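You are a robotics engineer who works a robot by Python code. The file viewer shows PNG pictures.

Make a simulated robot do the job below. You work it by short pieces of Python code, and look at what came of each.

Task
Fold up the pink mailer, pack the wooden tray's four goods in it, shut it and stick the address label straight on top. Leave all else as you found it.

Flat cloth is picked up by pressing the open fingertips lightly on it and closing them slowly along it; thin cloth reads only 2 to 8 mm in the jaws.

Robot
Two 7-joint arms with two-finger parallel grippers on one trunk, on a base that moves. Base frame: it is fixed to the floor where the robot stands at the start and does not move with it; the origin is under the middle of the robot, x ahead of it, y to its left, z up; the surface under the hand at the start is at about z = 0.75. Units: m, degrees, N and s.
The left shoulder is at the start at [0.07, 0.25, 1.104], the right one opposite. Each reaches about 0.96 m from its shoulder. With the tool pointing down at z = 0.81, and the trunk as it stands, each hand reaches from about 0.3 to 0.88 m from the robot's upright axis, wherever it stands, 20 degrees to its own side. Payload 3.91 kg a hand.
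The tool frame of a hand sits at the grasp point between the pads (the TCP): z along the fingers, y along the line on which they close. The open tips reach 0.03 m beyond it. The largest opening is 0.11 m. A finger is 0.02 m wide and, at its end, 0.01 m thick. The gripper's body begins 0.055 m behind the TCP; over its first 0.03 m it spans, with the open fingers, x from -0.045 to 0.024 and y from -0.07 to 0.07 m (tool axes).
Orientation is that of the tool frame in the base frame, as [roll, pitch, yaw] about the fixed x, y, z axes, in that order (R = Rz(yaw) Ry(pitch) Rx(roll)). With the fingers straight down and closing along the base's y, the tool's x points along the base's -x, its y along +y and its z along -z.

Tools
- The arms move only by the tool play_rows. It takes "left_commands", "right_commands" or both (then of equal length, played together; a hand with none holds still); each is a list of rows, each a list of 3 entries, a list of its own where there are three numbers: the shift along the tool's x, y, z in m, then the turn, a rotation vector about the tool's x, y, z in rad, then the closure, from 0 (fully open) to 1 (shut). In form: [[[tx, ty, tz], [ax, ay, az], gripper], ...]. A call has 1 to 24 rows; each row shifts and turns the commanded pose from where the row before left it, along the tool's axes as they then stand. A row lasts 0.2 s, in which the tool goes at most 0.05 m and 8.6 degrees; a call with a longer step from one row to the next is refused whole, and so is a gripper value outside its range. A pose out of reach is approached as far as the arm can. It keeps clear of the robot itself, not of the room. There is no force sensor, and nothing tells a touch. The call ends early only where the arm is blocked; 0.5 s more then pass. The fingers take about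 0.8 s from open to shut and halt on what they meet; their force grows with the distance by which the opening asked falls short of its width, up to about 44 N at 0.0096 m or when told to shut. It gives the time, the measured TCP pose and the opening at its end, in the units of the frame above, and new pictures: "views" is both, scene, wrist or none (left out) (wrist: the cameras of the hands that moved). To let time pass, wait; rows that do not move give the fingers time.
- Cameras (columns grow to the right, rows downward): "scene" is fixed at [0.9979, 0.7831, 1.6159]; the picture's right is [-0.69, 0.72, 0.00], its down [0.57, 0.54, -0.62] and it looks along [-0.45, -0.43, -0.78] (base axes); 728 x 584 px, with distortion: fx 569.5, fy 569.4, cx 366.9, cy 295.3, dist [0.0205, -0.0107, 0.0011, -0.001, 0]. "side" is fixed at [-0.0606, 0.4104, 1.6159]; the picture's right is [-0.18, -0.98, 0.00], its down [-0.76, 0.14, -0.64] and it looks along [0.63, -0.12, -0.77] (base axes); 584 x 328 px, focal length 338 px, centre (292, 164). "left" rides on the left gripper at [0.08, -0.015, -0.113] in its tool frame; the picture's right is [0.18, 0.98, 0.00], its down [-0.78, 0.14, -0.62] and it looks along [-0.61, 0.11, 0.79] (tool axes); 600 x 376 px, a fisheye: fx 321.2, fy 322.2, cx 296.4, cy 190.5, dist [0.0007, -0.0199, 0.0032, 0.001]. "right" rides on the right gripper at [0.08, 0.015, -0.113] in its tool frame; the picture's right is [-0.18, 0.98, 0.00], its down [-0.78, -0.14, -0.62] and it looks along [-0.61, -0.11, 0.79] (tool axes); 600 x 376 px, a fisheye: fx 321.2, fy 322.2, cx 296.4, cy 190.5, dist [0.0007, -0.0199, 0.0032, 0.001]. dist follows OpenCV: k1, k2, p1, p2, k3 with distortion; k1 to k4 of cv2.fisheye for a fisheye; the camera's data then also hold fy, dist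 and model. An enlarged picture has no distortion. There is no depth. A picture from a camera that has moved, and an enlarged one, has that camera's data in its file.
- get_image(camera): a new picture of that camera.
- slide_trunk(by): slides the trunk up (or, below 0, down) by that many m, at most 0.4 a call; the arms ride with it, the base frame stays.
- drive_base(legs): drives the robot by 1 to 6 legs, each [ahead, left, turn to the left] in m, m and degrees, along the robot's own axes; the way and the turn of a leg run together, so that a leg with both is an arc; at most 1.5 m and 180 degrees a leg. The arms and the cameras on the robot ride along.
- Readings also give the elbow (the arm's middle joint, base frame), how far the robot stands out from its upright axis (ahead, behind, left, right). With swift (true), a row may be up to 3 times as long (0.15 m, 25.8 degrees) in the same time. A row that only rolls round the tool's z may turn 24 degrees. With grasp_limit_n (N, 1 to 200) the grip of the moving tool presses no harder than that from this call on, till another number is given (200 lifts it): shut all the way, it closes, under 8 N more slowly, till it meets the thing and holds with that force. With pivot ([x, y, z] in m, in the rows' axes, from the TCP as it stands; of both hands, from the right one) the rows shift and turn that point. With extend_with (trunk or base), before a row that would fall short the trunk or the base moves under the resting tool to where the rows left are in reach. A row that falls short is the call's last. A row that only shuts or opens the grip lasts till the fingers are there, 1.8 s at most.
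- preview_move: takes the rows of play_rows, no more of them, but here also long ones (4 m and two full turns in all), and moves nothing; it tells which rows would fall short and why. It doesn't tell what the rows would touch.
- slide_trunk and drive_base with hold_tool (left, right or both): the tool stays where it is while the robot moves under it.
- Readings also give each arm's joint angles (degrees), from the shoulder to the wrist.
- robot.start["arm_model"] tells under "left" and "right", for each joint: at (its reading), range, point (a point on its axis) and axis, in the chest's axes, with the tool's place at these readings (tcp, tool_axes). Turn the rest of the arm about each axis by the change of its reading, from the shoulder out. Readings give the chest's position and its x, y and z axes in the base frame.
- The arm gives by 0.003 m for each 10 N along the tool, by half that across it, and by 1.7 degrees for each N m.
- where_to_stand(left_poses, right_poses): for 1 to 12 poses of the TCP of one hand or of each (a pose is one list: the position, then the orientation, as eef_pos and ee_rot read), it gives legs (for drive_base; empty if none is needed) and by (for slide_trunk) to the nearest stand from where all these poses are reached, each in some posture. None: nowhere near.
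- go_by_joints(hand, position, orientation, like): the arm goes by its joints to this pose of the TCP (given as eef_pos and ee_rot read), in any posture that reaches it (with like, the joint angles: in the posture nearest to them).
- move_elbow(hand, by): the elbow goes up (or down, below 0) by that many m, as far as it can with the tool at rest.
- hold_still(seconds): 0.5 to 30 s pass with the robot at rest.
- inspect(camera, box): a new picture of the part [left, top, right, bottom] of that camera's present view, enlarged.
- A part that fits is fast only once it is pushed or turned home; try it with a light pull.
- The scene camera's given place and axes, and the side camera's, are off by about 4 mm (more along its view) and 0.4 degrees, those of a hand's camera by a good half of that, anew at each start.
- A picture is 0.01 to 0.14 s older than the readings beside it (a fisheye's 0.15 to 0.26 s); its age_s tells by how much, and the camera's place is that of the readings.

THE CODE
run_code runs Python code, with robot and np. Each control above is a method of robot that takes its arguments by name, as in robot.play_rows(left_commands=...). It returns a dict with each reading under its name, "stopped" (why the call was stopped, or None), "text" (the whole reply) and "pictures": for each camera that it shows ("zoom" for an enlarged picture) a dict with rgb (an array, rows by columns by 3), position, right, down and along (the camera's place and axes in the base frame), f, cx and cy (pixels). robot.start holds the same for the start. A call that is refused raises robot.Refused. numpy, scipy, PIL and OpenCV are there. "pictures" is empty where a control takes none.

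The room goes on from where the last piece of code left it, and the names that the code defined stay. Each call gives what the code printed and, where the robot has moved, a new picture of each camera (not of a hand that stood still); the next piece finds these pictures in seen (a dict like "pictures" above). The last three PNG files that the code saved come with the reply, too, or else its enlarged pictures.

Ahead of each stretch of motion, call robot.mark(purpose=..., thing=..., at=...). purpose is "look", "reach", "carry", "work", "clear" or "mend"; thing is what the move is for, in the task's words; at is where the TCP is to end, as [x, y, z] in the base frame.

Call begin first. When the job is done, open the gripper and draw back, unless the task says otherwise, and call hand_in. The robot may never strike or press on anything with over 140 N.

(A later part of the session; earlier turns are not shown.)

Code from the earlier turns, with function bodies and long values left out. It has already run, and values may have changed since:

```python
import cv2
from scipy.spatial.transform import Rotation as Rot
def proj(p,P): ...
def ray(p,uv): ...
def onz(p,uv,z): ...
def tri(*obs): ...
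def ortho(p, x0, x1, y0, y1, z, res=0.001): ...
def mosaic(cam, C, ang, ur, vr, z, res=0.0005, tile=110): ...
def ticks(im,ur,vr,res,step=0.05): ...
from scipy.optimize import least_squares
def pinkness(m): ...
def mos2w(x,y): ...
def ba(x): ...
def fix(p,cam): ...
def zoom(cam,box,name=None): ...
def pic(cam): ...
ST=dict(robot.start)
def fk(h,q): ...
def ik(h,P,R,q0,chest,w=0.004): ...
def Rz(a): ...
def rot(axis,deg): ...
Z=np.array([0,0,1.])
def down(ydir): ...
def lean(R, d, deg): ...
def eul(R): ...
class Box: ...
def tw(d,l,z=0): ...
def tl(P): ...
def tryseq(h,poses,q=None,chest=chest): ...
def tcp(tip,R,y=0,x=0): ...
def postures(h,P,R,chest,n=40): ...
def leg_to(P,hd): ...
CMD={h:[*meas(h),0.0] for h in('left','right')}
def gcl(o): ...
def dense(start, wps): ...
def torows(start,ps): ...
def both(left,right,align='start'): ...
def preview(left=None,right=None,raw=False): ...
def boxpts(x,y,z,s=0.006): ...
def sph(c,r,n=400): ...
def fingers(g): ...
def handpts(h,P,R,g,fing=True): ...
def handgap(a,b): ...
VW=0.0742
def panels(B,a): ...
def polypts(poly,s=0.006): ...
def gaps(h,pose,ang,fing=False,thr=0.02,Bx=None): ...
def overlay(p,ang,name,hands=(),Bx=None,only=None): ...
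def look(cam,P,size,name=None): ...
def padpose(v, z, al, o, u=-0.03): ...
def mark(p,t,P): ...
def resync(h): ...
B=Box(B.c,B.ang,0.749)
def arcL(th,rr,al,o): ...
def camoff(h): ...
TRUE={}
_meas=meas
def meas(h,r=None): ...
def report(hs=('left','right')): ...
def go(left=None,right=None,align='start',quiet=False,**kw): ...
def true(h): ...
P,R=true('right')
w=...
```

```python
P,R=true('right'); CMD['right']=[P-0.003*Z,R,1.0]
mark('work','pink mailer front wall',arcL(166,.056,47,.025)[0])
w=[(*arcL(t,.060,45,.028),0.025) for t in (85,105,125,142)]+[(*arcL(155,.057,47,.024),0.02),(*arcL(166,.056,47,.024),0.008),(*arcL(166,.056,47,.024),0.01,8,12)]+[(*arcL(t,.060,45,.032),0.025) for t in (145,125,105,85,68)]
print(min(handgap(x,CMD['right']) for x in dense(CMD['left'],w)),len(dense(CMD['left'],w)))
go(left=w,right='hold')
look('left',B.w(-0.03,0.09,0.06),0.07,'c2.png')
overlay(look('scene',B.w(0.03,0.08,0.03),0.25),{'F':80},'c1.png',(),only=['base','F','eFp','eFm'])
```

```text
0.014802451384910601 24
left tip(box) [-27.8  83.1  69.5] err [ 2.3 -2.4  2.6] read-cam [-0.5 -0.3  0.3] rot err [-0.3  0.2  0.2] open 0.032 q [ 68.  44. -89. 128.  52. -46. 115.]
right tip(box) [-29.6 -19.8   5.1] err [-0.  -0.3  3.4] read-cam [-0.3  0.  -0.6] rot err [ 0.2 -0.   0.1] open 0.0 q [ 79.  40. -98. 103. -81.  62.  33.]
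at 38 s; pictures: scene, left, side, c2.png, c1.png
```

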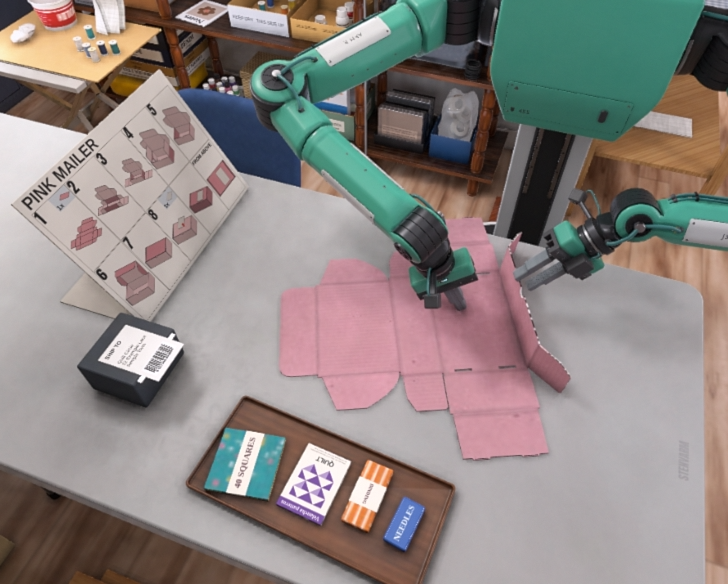

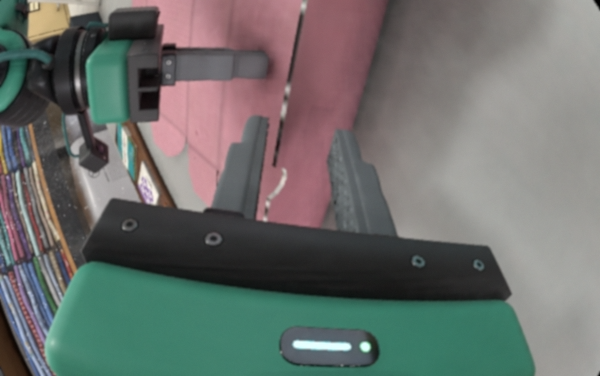

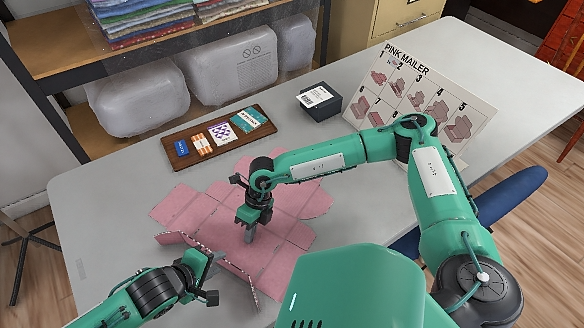

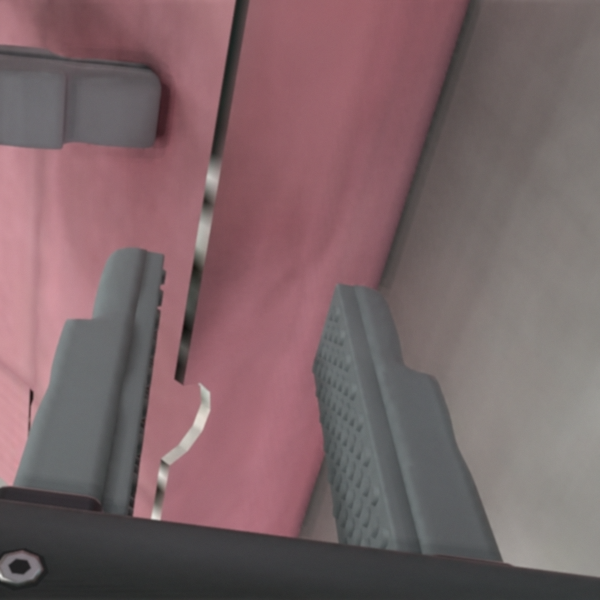

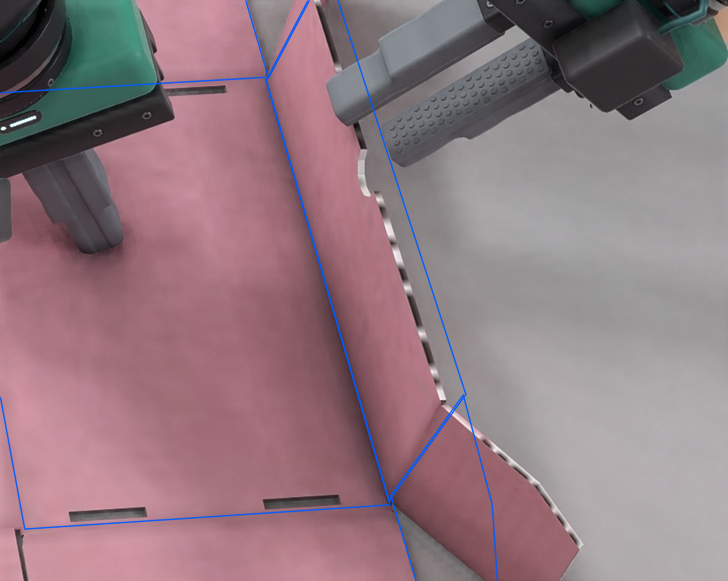

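```python
ANG={'F':86,'eFp':-35,'eFm':-35}
RL=lean(down(-B.V),B.U,15); pinL=(tcp(B.w(0.215,0.0,0.0046),RL),RL,0.0)
def padR(v,z,al,o,u=0.06):
    R=lean(down(-B.V),-B.V,al); return (tcp(B.w(u,v,z),R,o/2),R,gcl(o))
Rm=lean(down(B.U),B.V,10)
print(Rm[:,0]@B.V)
wl=[(CMD['left'][0]+0.04*Z+0.01*B.V,lean(down(B.V),B.V,35),gcl(0.04),0.025),(B.w(0.09,0.12,0.17),Rm,gcl(0.08)),(pinL[0]+0.10*Z+0.02*B.V,rot(Z,25)@RL,0.0),(pinL[0]+0.02*Z,RL,0.0,0.03),(pinL[0]-0.005*Z,RL,0.0,0.007)]
wr=[(CMD['right'][0]+0.04*Z-0.02*B.V,None,1.0,0.025),(B.w(0.03,-0.25,0.085),lean(down(-B.V),-B.V,12),gcl(0.07)),(*padR(-0.375,0.025,4,.07),0.035),(*padR(-0.373,0.006,4,.07),0.01)]
D,n=both(wl,wr); print(n,min(handgap(a,b) for a,b in zip(D['left'],D['right'])))
print([gaps('left',p,ANG,True,0.012) for p in D['left'][:-4]])
preview(left=wl,right=wr)
```

```text
0.9848077530122081
30 0.07758140533413393
[{}, {}, {}, {}, {}, {}, {}, {}, {}, {}, {}, {}, {}, {}, {}, {}, {}, {}, {}, {}, {}, {}, {}, {}, {}, {}]
left 30 rows: every row is in reach
right 12 rows: every row is in reach
at 38 s; pictures: scene, side
```

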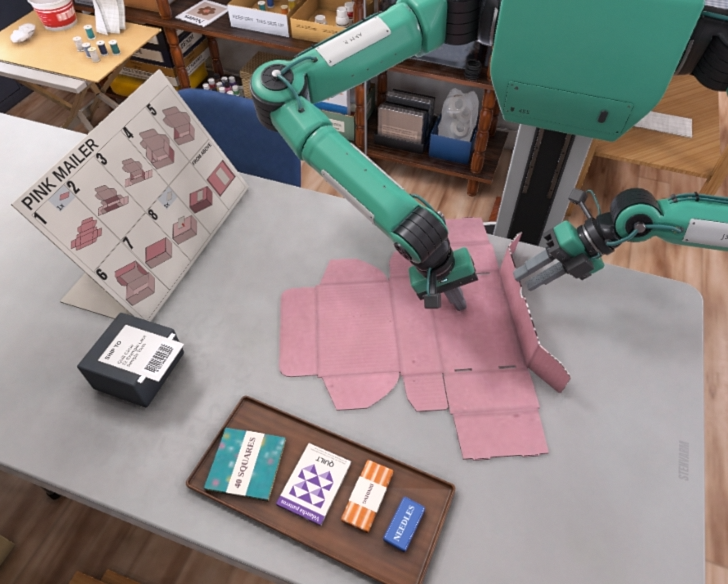

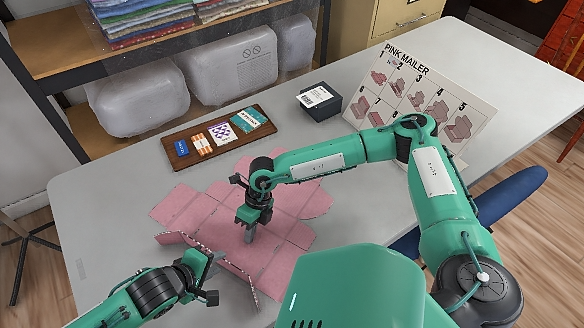

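```python
mark('reach','pink mailer lid and side flap',padR(-0.37,0.0,4,.07)[0])
go(left=wl,right=wr,align='end')
overlay(look('scene',B.w(0.05,-0.1,0.03),0.5),ANG,'c1.png',('left','right'))
overlay(look('right',B.w(0.06,-0.365,0.0),0.07),ANG,'c2.png',('right',))
```

```text
left tip(box) [219.5  -1.5   5.9] err [ 4.3 -1.4  6.4] read-cam [-1.1 -0.5 -0.2] rot err [-0.   0.5 -0.1] open 0.1098 q [  79.   -0.  -92.   31.   97.  -88. -125.]
right tip(box) [  59.7 -337.     4.7] err [-0.5  2.  -3.7] read-cam [-0.8 -0.   0.4] rot err [-1.7  0.4 -0. ] open 0.0702 q [  83.   38. -100.   63.  -86.   74.    0.]
at 44 s; pictures: scene, right, left, side, c1.png, c2.png
```

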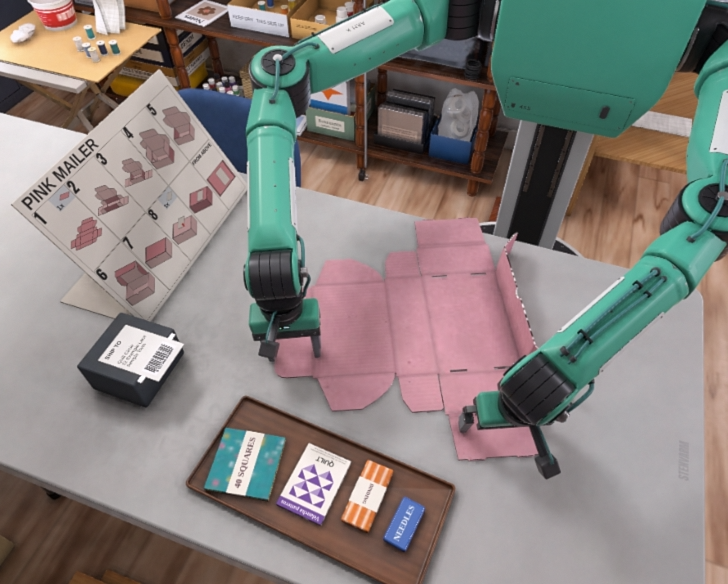

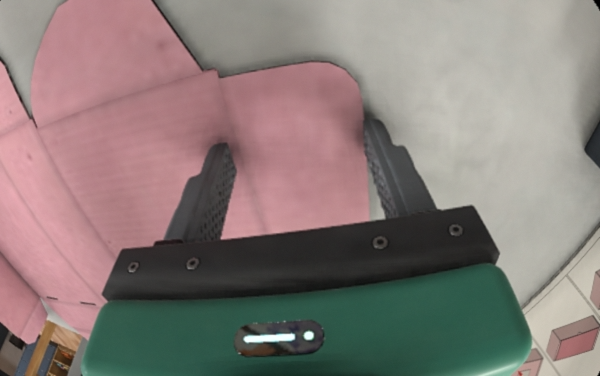

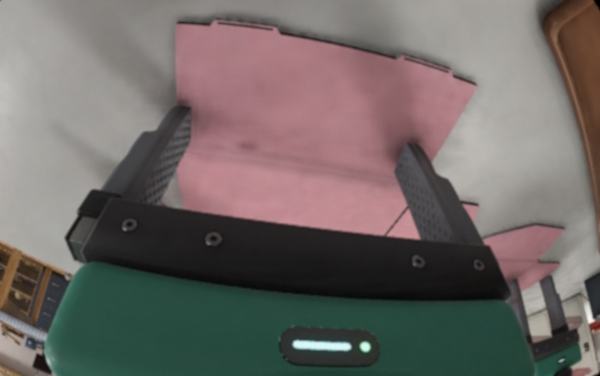

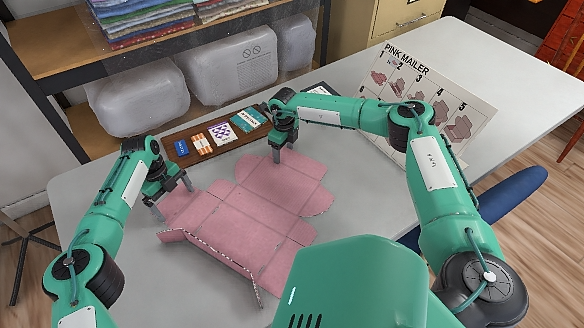

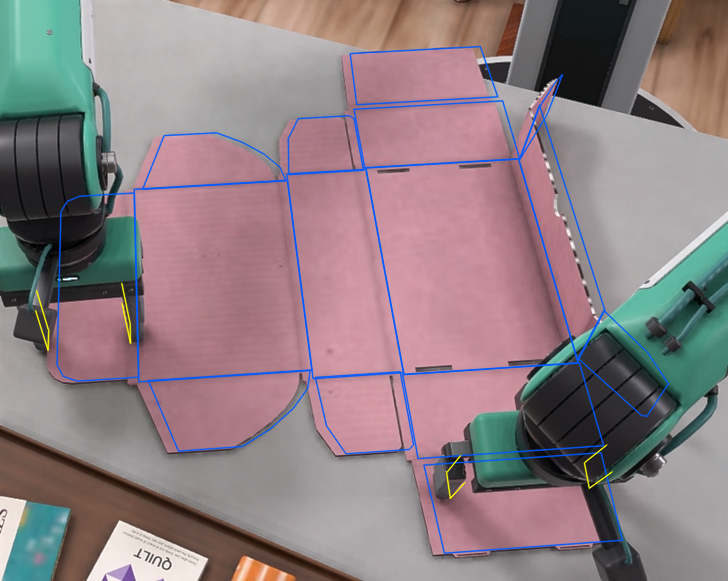

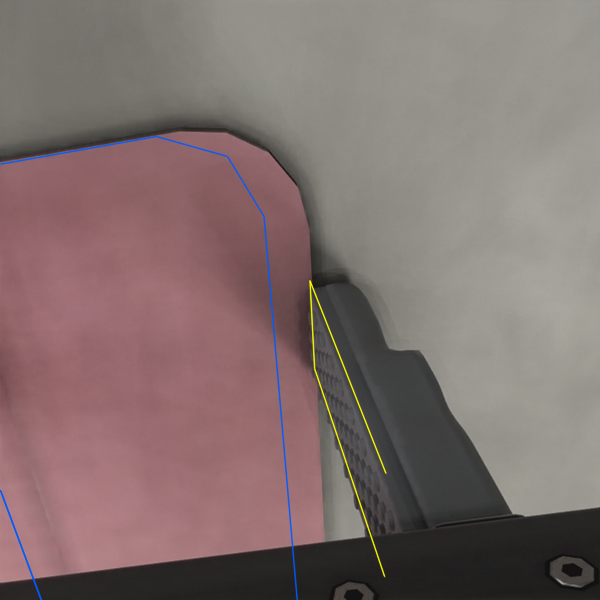

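```python
P0,R0=true('right')
mark('mend','pink mailer lid',P0+0.02*Z)
dz=0.028*Z; dv=-0.008*B.V
r=robot.play_rows(right_commands=[[list(map(float,CMD['right'][1].T@dz*0.5)),[0,0,0],CMD['right'][2]],[list(map(float,CMD['right'][1].T@dz*0.5)),[0,0,0],CMD['right'][2]],[list(map(float,CMD['right'][1].T@dv)),[0,0,0],CMD['right'][2]]]); ST.update(r)
CMD['right'][0]=CMD['right'][0]+dz+dv
P1,R1=true('right'); print('moved',(B.l(P1)-B.l(P0))*1000); report(); print(r['text'])
```

```text
moved [-0.459  -6.7576 13.9196]
left tip(box) [218.9  -2.    5.6] err [ 3.9 -2.   6. ] read-cam [-0.5 -0.   0.1] rot err [-0.   0.1 -0.1] open 0.1098 q [  79.    0.  -91.   32.   98.  -88. -125.]
right tip(box) [  59.  -343.2   18.6] err [ -0.9   3.2 -17.8] read-cam [ 0.1 -0.4  0.2] rot err [-0.6 -0.1  0.1] open 0.0705 q [  84.   39. -100.   63.  -84.   76.   -1.]
time: 46.1
left_eef_pos: [0.5503, 0.6529, 0.7837]
left_ee_rot: [-180.0, 15.0, 47.7]
left_opening: 0.1098
left_joint angles: [79.0, 0.0, -91.3, 31.5, 97.5, -88.2, -125.0]
left_elbow: [0.2168, 0.7233, 1.0347]
right_eef_pos: [0.6919, 0.2983, 0.7978]
right_ee_rot: [-176.6, 0.1, 47.6]
right_opening: 0.0705
right_joint angles: [84.2, 38.8, -99.7, 62.7, -84.5, 76.1, -0.9]
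right_elbow: [0.4399, 0.0376, 1.0759]
right joints allow a turn about the tool's z of: [170.0, -170.0]
trunk travel left (down, up): [-0.549, 0.391]
robot x, y, heading: [-0.1152, 0.3272, 23.7]
stands out: [0.86, 0.29, 0.308, 0.56]
chest position: [-0.111, 0.3276, 1.1134]
chest axes: [[0.9165, 0.3999, -0.0028], [-0.3999, 0.9165, 0.0009], [0.0029, 0.0003, 1.0]]
at 46 s; pictures: scene, right, side
```

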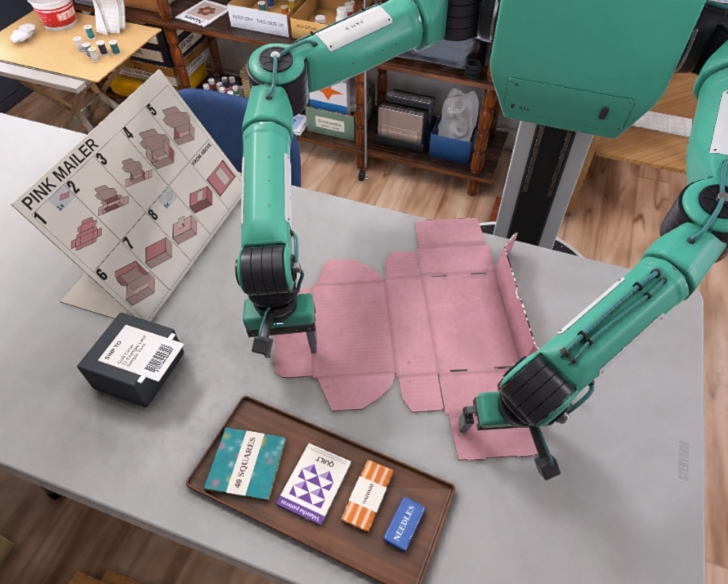

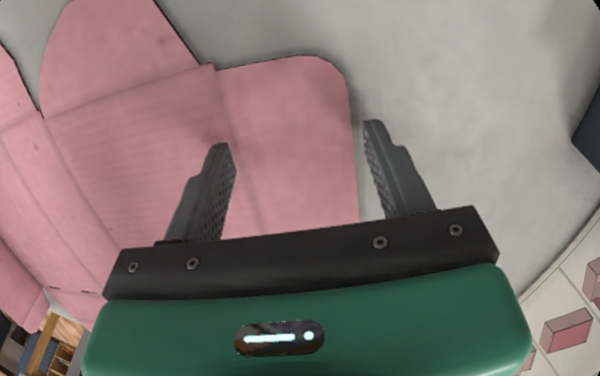

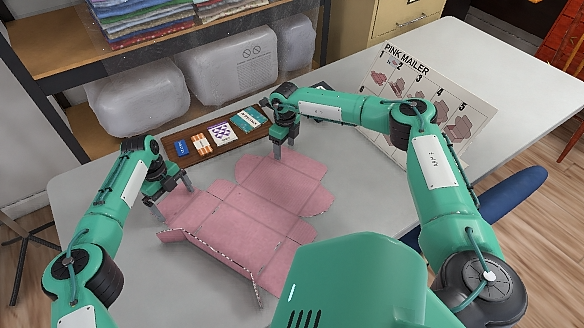

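```python
def resync(h,rot_too=True):
    P,R=true(h); CMD[h][0]=P
    if rot_too: CMD[h][1]=R
def go(left=None,right=None,align='start',quiet=False,**kw):
    D,n=both(left,right,align); k=int(np.ceil(n/24)); sz=int(np.ceil(n/k))
    for i in range(0,n,sz):
        r=robot.play_rows(**{h+'_commands':torows(CMD[h],D[h][i:i+sz]) for h in D},**kw); ST.update(r)
        for h in D: CMD[h]=list(D[h][min(i+sz,n)-1])
        if r['stopped']:
            print('STOPPED',r['stopped']); print(r['text']); report(D); raise RuntimeError('stopped')
    if not quiet: report(D)
    return r
resync('right')
def patch(cam,C,A,Bv,na,nb,res,size=None):
    p=look(cam,C,size or max(na,nb)*res*1.5)
    I,J=np.meshgrid(np.arange(na)-(na-1)/2,np.arange(nb)-(nb-1)/2)
    P=C+np.outer(I.ravel()*res,A)-np.outer(J.ravel()*res,Bv); q=proj(p,P).astype(np.float32)
    return cv2.remap(p['rgb'],q[:,0].reshape(I.shape),q[:,1].reshape(I.shape),cv2.INTER_LINEAR)
def findslots(cam='scene',which=((1,1),(1,-1),(-1,1),(-1,-1)),Bx=None):
    Bx=Bx or B; src=[]; dst=[]; ims=[]
    for su,sv in which:
        C=Bx.w(su*0.110,sv*0.0395,0.002); im=patch(cam,C,Bx.U,Bx.V,120,200,0.0003,0.1); ims.append(im)
        f=im.astype(float); m=(((f[...,0]-f[...,1])/(f.sum(-1)/3+30))<0.09).astype(np.uint8)
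        n,lab,st,cen=cv2.connectedComponentsWithStats(m)
        for i in range(1,n):
            x,y,w,h,a=st[i]
            if 92<h<112 and 10<w<30 and a>900:
                src.append([su*0.110,sv*0.0395]); dst.append((C+(cen[i][0]-59.5)*0.0003*Bx.U-(cen[i][1]-99.5)*0.0003*Bx.V)[:2])
    src=np.array(src); dst=np.array(dst); print(cam,'slots',len(src))
    if len(src)<2: return None
    a=src-src.mean(0); b=dst-dst.mean(0); th=np.degrees(np.arctan2((a[:,0]*b[:,1]-a[:,1]*b[:,0]).sum(),(a*b).sum()))
    c=dst.mean(0)-Rz(th)[:2,:2]@src.mean(0); Bn=Box(c,th,0.749); print('shift',(Bx.l(Bn.c)*1000).round(1),'ang',round(th,2)); return Bn
Bn=findslots('scene'); findslots('side')
B=Bn
overlay(look('right',B.w(0.06,-0.365,0.0),0.09),ANG,'c2.png',('right',))
overlay(look('scene',B.w(0.05,-0.1,0.03),0.5),ANG,'c1.png',('left','right'))
```

```text
scene slots 4
shift [ 2.7 -8.3  0. ] ang 47.25
side slots 4
shift [ 0.8 -7.9  0. ] ang 47.68
at 46 s; pictures: c2.png, c1.png
```

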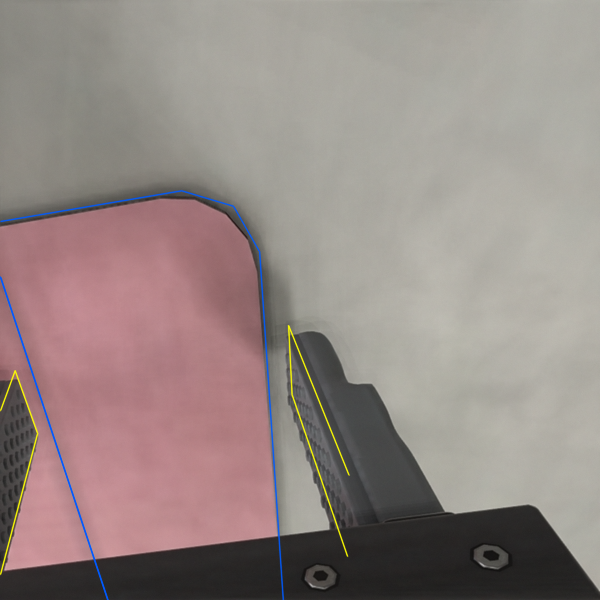

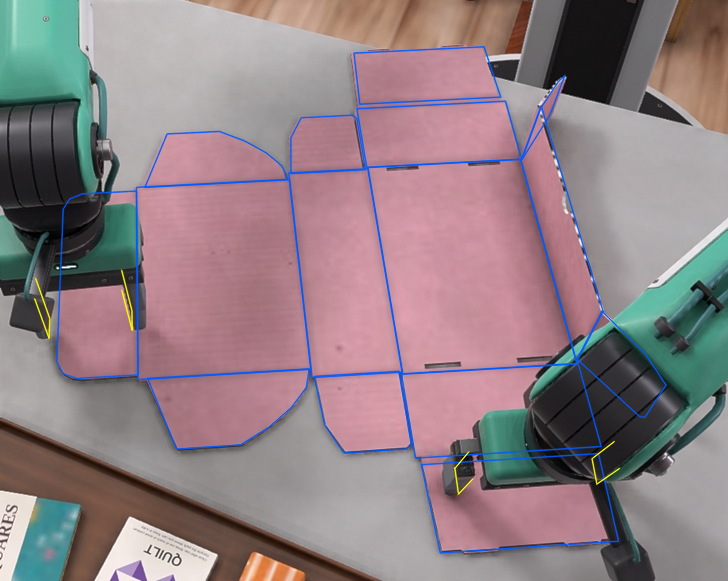

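```python
def arcT(th,rr,al,o): return padR(-0.296-rr*np.cos(np.radians(th)),rr*np.sin(np.radians(th)),al,o)
mark('work','pink mailer lid',arcT(50,.045,40,.03)[0])
w=[(*padR(-0.370,0.005,4,.07),0.012),(*padR(-0.369,-0.0015,4,.07),0.004),(*padR(-0.3605,-0.0015,4,.07),0.003),(*padR(-0.360,-0.001,4,.07),0.003),
   (*arcT(3,.064,4,.07),0.003),(*arcT(8,.064,7,.07),0.004),(*arcT(14,.064,12,.07),0.005),(*arcT(22,.064,20,.07),0.01),(*arcT(30,.0635,28,.07),0.012),(*arcT(38,.062,35,.07),0.012),
   (*arcT(45,.056,39,.06),0.012),(*arcT(50,.046,40,.04),0.012)]
go(right=w)
look('right',B.w(0.06,-0.33,0.04),0.14,'c2.png')
overlay(look('scene',B.w(0.05,-0.2,0.03),0.35),dict(ANG,T=50),'c1.png',('left','right'))
```

```text
right tip(box) [  60.  -310.1   48.5] err [0.  0.1 0.4] read-cam [-0.8  0.4 -0.1] rot err [ 0. -0.  0.] open 0.0404 q [ 77.  33. -85.  36. -58.  95. -23.]
at 51 s; pictures: scene, right, side, c2.png, c1.png
```

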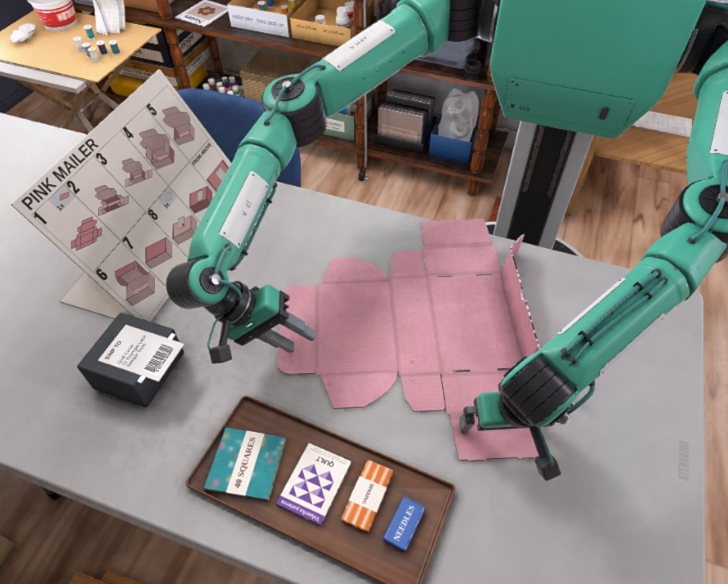

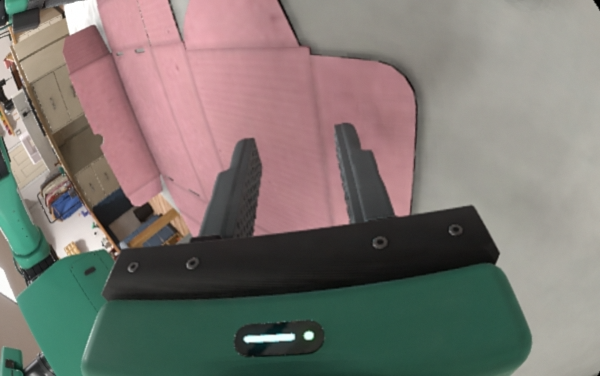

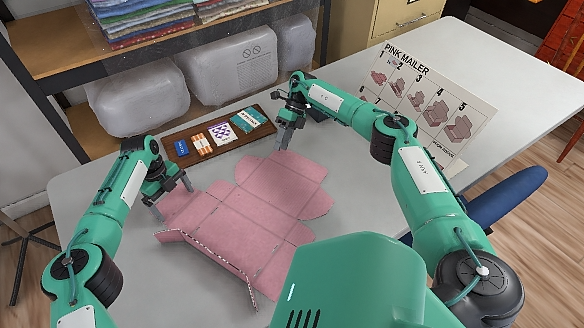

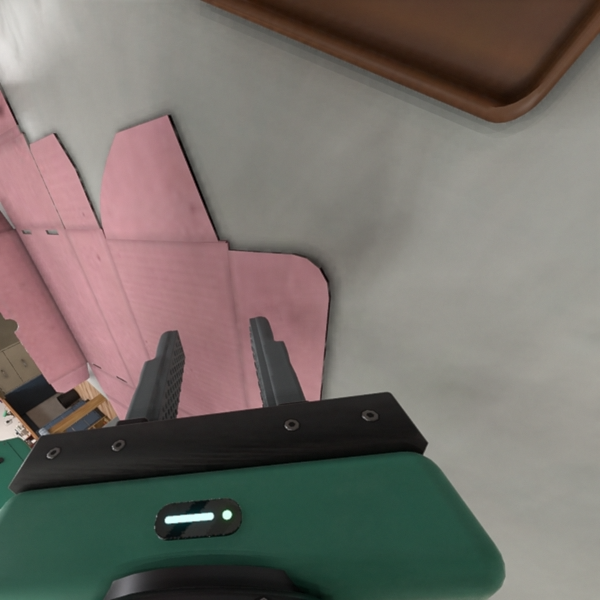

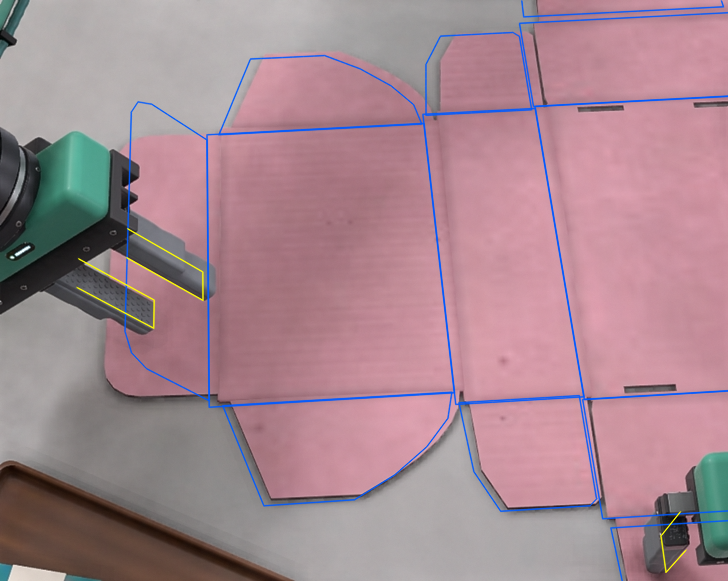

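```python
B=findslots('scene'); findslots('side'); report()
overlay(look('right',B.w(0.09,-0.33,0.0),0.1),ANG,'c2.png')
overlay(look('scene',B.w(0.1,-0.3,0.0),0.16),ANG,'c1.png')
overlay(look('left',B.w(0.23,0.0,0.0),0.16),ANG,'c3.png',('left',))
```

```text
scene slots 2
shift [2.6 8.  0. ] ang 45.7
side slots 4
shift [-2.1 -0.1  0. ] ang 46.19
left tip(box) [215.5   6.7   5.7] err [ 5.7 -1.   6.1] read-cam [ 0.2 -0.1  0.7] rot err [0.2 0.5 0.2] open 0.1094 q [  79.    0.  -91.   32.   97.  -88. -125.]
right tip(box) [  66.  -316.5   48.5] err [0.  0.1 0.4] read-cam [-0.8  0.4 -0.1] rot err [ 0. -0.  0.] open 0.0404 q [ 77.  33. -85.  36. -58.  95. -23.]
at 51 s; pictures: c2.png, c1.png, c3.png
```

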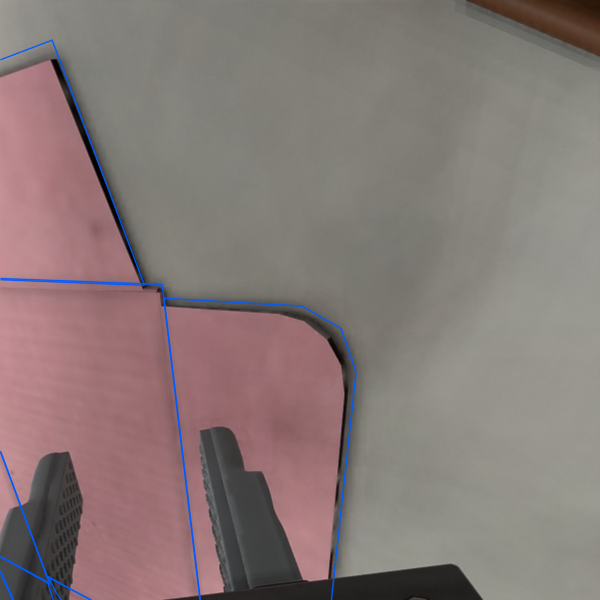

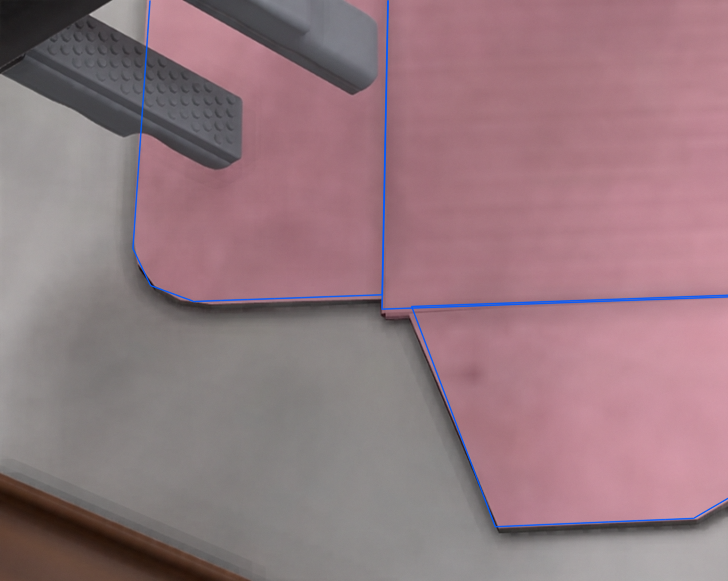

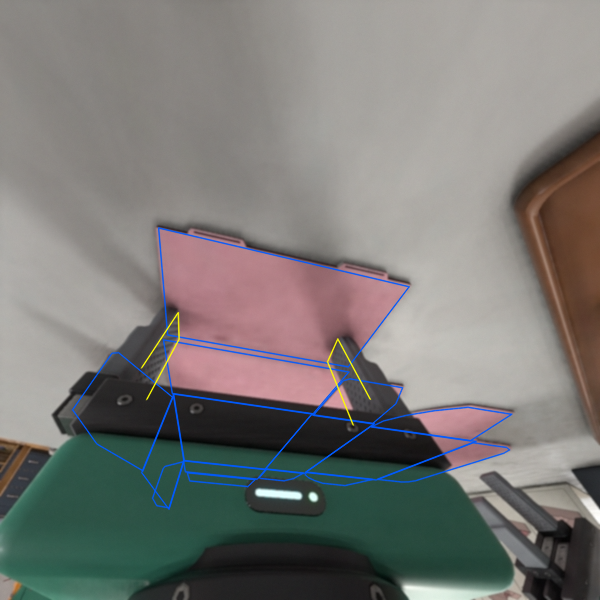

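```python
B=Box(B.w(-0.001,0),45.9,0.749)
_padR=padR
def padR(v,z,al,o,u=0.07): return _padR(v,z,al,o,u)
VE=-0.3645
mark('mend','pink mailer lid',padR(VE-0.005,0,4,.07)[0])
go(right=[(*padR(VE+0.012,0.03,22,.06),0.03),(*padR(VE-0.006,0.012,4,.07),0.02),(*padR(VE-0.005,-0.0003,4,.07),0.005)],left=[(CMD['left'][0]-0.004*Z,None,None,0.002)])
overlay(look('right',B.w(0.08,-0.365,0.0),0.06),ANG,'c2.png',('right',))
```

```text
left tip(box) [216.5   5.9   5.6] err [ 5.8 -1.1 10.1] read-cam [ 0.2 -0.1  0.7] rot err [0.2 0.5 0.2] open 0.1094 q [  79.   -0.  -91.   31.   97.  -88. -126.]
right tip(box) [  71.  -332.9    4.2] err [1.2 1.7 2.1] read-cam [-0.4 -0.1 -0.1] rot err [-0.1 -0.4  0.1] open 0.0701 q [  84.   37. -101.   61.  -83.   75.    0.]
at 53 s; pictures: scene, right, side, c2.png
```

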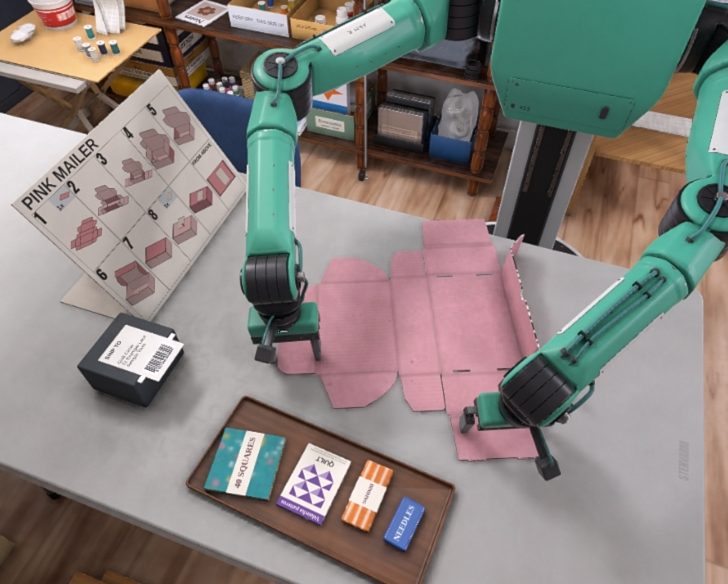

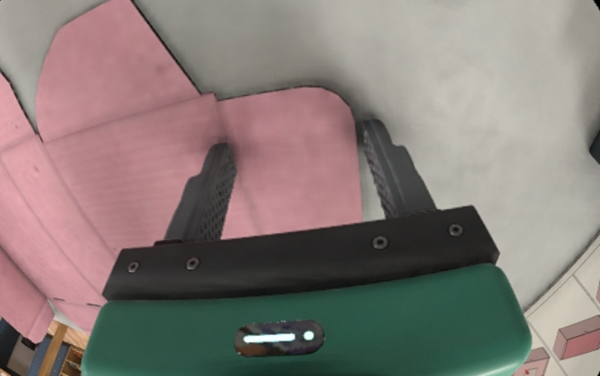

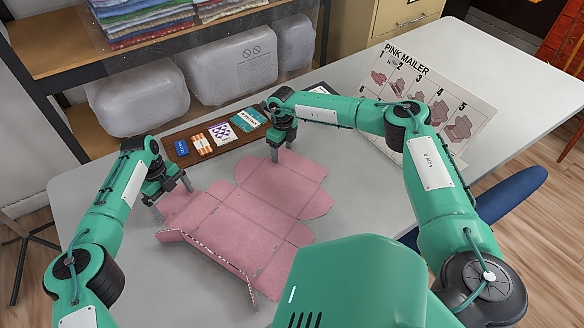

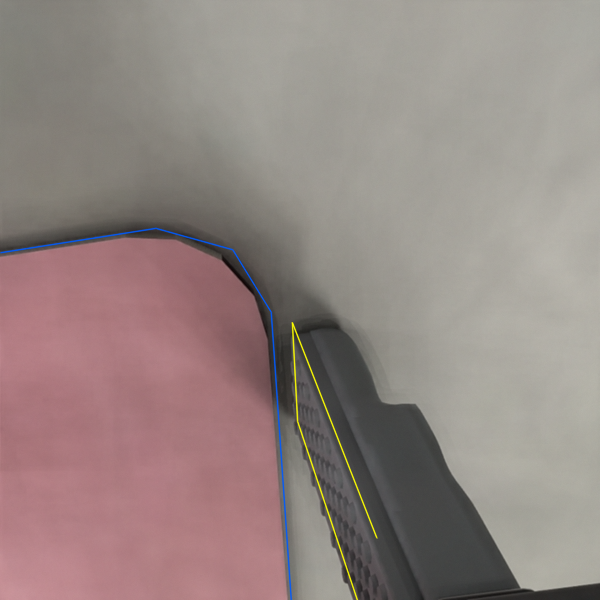

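```python
mark('work','pink mailer lid',padR(VE+0.014,0.017,27,.07)[0])
go(right=[(*padR(VE-0.004,-0.0028,4,.07),0.003)])
w=[(*padR(VE+a/1000,z/1000,al,.07),0.004) for a,z,al in [(-0.5,-2.6,4),(2.5,-1.8,4),(4.5,0,5),(6.5,3,9),(8.5,7,15),(11,11.5,21),(13.5,16.5,27)]]
go(right=w)
look('right',B.w(0.07,-0.345,0.015),0.08,'c2.png')
overlay(look('scene',B.w(0.05,-0.3,0.02),0.2),ANG,'c1.png',('right',))
```

```text
right tip(box) [  71.  -333.4    3.5] err [1.1 0.4 3.8] read-cam [-0.4  0.4  0.3] rot err [-0.4 -0.1  0.2] open 0.0702 q [  84.   37. -101.   61.  -84.   74.    1.]
right tip(box) [  66.9 -328.9   32.5] err [-3.  -8.4  0.5] read-cam [0.1 0.2 0.3] rot err [-1.6 -0.2  0.4] open 0.0721 q [ 80.  37. -92.  48. -66.  85. -14.]
at 56 s; pictures: scene, right, side, c2.png, c1.png
```

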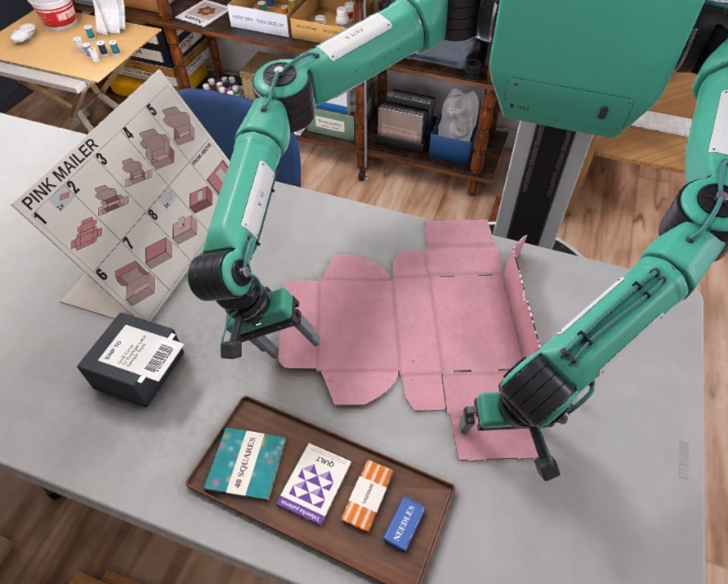

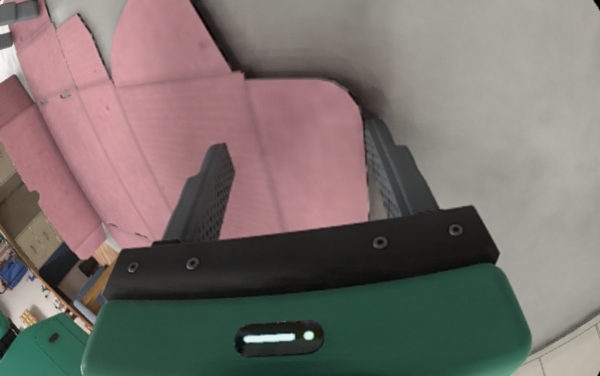

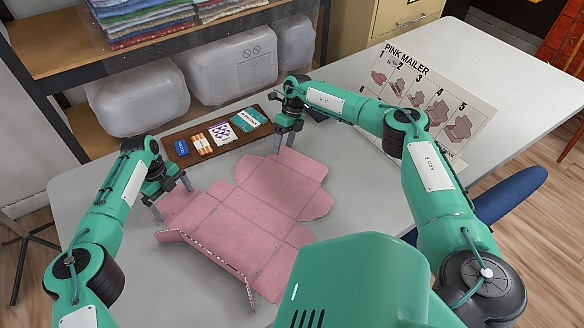

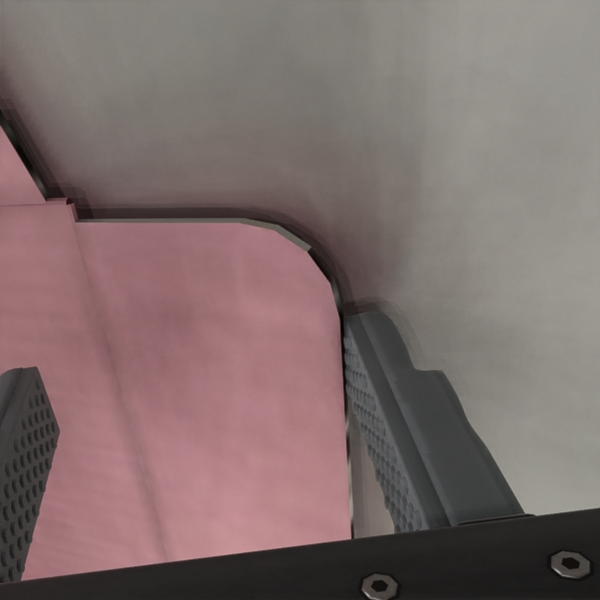

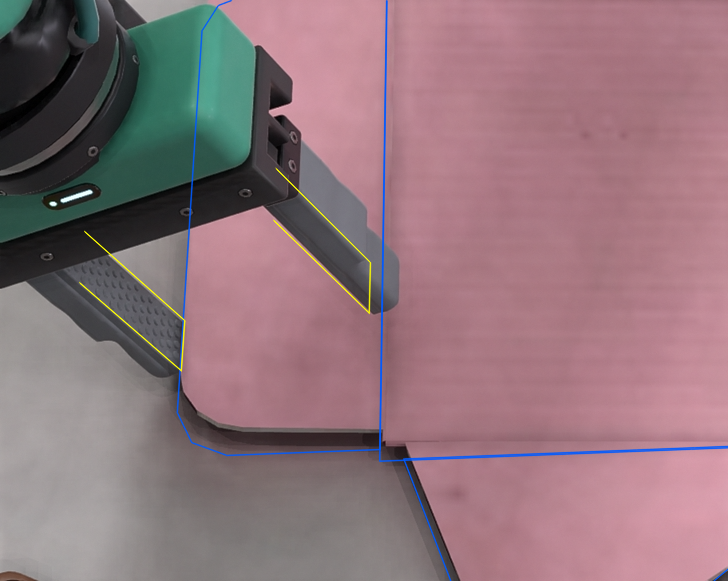

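```python
def arcT(th,rr,al,o): return padR(-0.295-rr*np.cos(np.radians(th)),rr*np.sin(np.radians(th)),al,o,0.066)
mark('work','pink mailer lid',arcT(50,.042,40,.03)[0])
w=[(*arcT(23,.0595,31,.07),0.008),(*arcT(30,.060,35,.07),0.01),(*arcT(38,.058,38,.07),0.012),(*arcT(45,.052,40,.06),0.012),(*arcT(50,.042,40,.035),0.012)]
go(right=w)
B=findslots('side'); findslots('scene')
look('right',B.w(0.06,-0.33,0.04),0.14,'c2.png')
overlay(look('scene',B.w(0.05,-0.2,0.03),0.35),dict(ANG,T=50),'c1.png',('left','right'))
```

```text
right tip(box) [  65.1 -309.3   43.2] err [-0.8 -0.7 -0.3] read-cam [ 0.1 -0.6  0. ] rot err [ 0.2 -0.2  0.1] open 0.0347 q [ 76.  34. -86.  39. -56.  93. -20.]
side slots 4
shift [0.3 7.2 0. ] ang 44.72
scene slots 2
shift [ 1.8 -1.3  0. ] ang 44.68
at 57 s; pictures: scene, right, side, c2.png, c1.png
```

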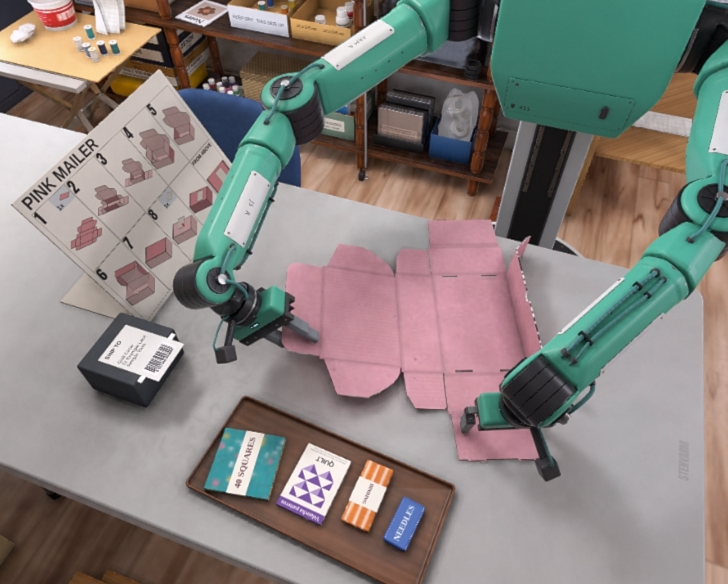

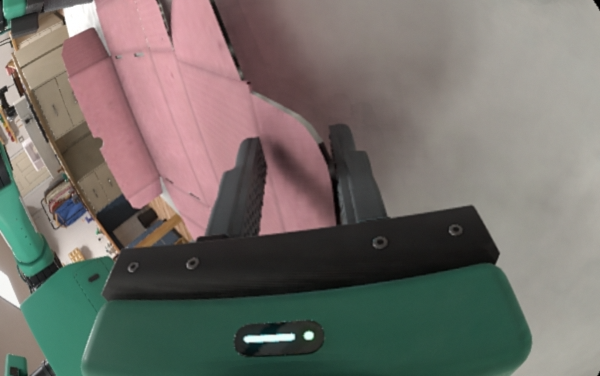

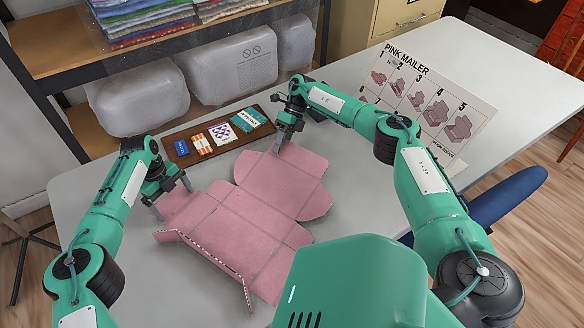

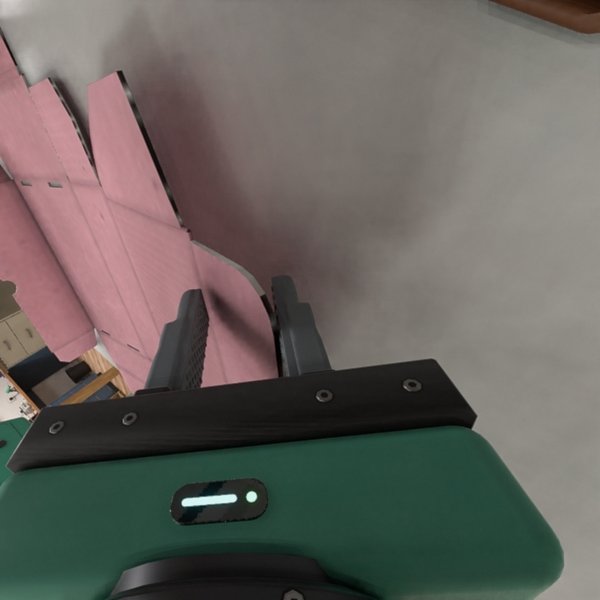

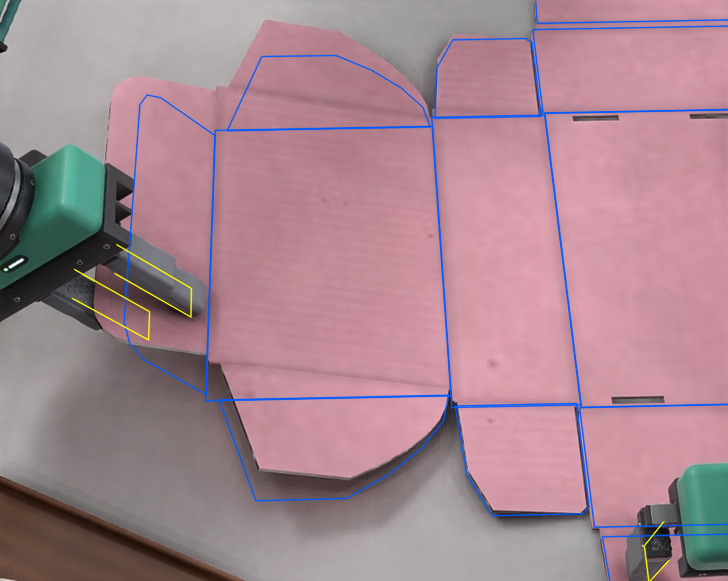

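```python
def fit(obs,ang,free,Bx=None,pose=False,w=0.02):
    # obs: (picture, panel, vertex index or (i,j) for a point on that edge, pixel)
    Bx=Bx or B
    def mk(x):
        a=dict(ang); a.update({k:x[i] for i,k in enumerate(free)})
        return a,(Box(Bx.w(x[-3]/1000,x[-2]/1000),Bx.ang+x[-1],0.749) if pose else Bx)
    x0=np.array([ang.get(k,0.) for k in free]+([0,0,0] if pose else []),float)
    def f(x):
        a,b=mk(x); pn=panels(b,a); r=[]
        for p,n,i,uv in obs:
            if isinstance(i,tuple):
                q=proj(p,pn[n][list(i)]); d=q[1]-q[0]; d/=np.linalg.norm(d); e=np.array(uv)-q[0]; r.append(d[0]*e[1]-d[1]*e[0])
            else: r+=list(proj(p,pn[n][i])[0]-uv)
        return np.concatenate([r,w*(x-x0)])
    s=least_squares(f,x0); a,b=mk(s.x); print({k:round(a[k],1) for k in free},'pose',s.x[len(free):],'rms px',np.sqrt(np.mean(s.fun**2)).round(1)); return a,b
p=look('scene',B.w(0.05,-0.2,0.03),0.35)
a,_=fit([(p,'L',3,(216,86)),(p,'L',2,(207,363)),(p,'Dm',5,(265,20)),(p,'Dp',5,(259,469)),(p,'T',(4,5),(108,110)),(p,'T',(4,5),(97,290)),(p,'L',0,(432,124)),(p,'L',1,(450,394))],ANG,['K','L','T','Dp','Dm'])
overlay(p,a,'c1.png')
P,R=true('right'); print('flap edge in tool frame',R.T@(panels(B,a)['T'][4]-P),R.T@(panels(B,a)['T'][1]-P))
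```

```text
{'K': np.float64(2.5), 'L': np.float64(12.8), 'T': np.float64(-0.9), 'Dp': np.float64(1.4), 'Dm': np.float64(1.7)} pose [] rms px 1.4
flap edge in tool frame [ 0.0107  0.0218 -0.0099] [ 0.0297 -0.0178  0.0455]
at 57 s; pictures: c1.png
```

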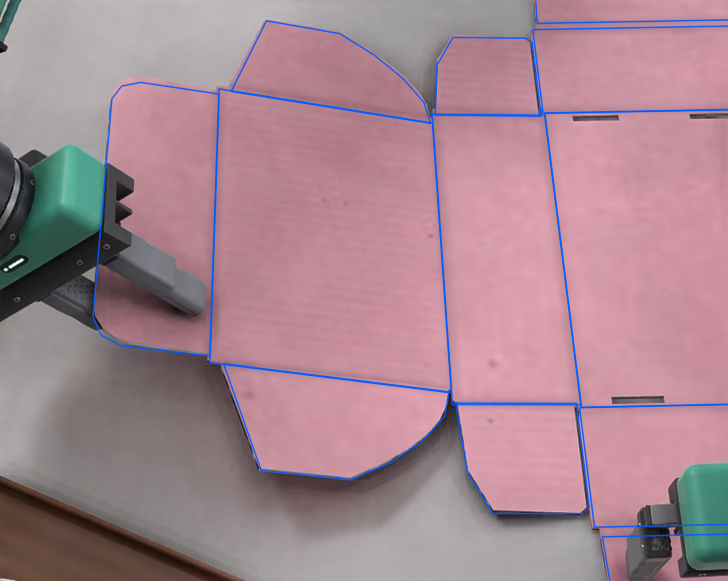

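```python
def dirn(a): return np.array([-np.cos(np.radians(a)),np.sin(np.radians(a))])
def chain(K,L,T):
    p0=np.array([-VW,0.001]); p1=p0+0.0763*dirn(K); p2=p1+0.1455*dirn(K+L); return p0,p1,p2,p2+0.0685*dirn(K+L+T)
def padRa(vz,ab,o,u=0.06): return padR(vz[0],vz[1],90-ab,o,u)
w=[]
for K,L,T,ov,ab,o in [(6,17,2,.038,47,.04),(10,22,3,.035,42,.045),(16,27,4,.033,37,.05),(22,32,6,.03,32,.05),(29,36,8,.028,25,.05),(36,40,9,.026,18,.05),(42,43,10,.024,10,.05),(48,46,12,.022,3,.05)]:
    e=chain(K,L,T)[3]; w.append((*padRa(e-ov*dirn(max(ab,K+L+T)),ab,o),0.03))
preview(right=w)
mark('work','pink mailer lid',w[-1][0])
go(right=w)
pS=look('scene',B.w(0.0,-0.12,0.12),0.4); overlay(pS,dict(ANG,K=48,L=46,T=12),'c1.png',('right',))
pR=look('right',B.w(0.06,-0.10,0.25),0.16,'c2.png')
```

```text
right 16 rows: every row is in reach
right tip(box) [  59.6 -100.4  272.3] err [-0.3  0.6 -0.1] read-cam [-0.7 -0.5  0.3] rot err [-0.2 -0.2 -0. ] open 0.0502 q [ 72.  40. -70.  73. -20.  82.   4.]
at 61 s; pictures: scene, right, side, c1.png, c2.png
```

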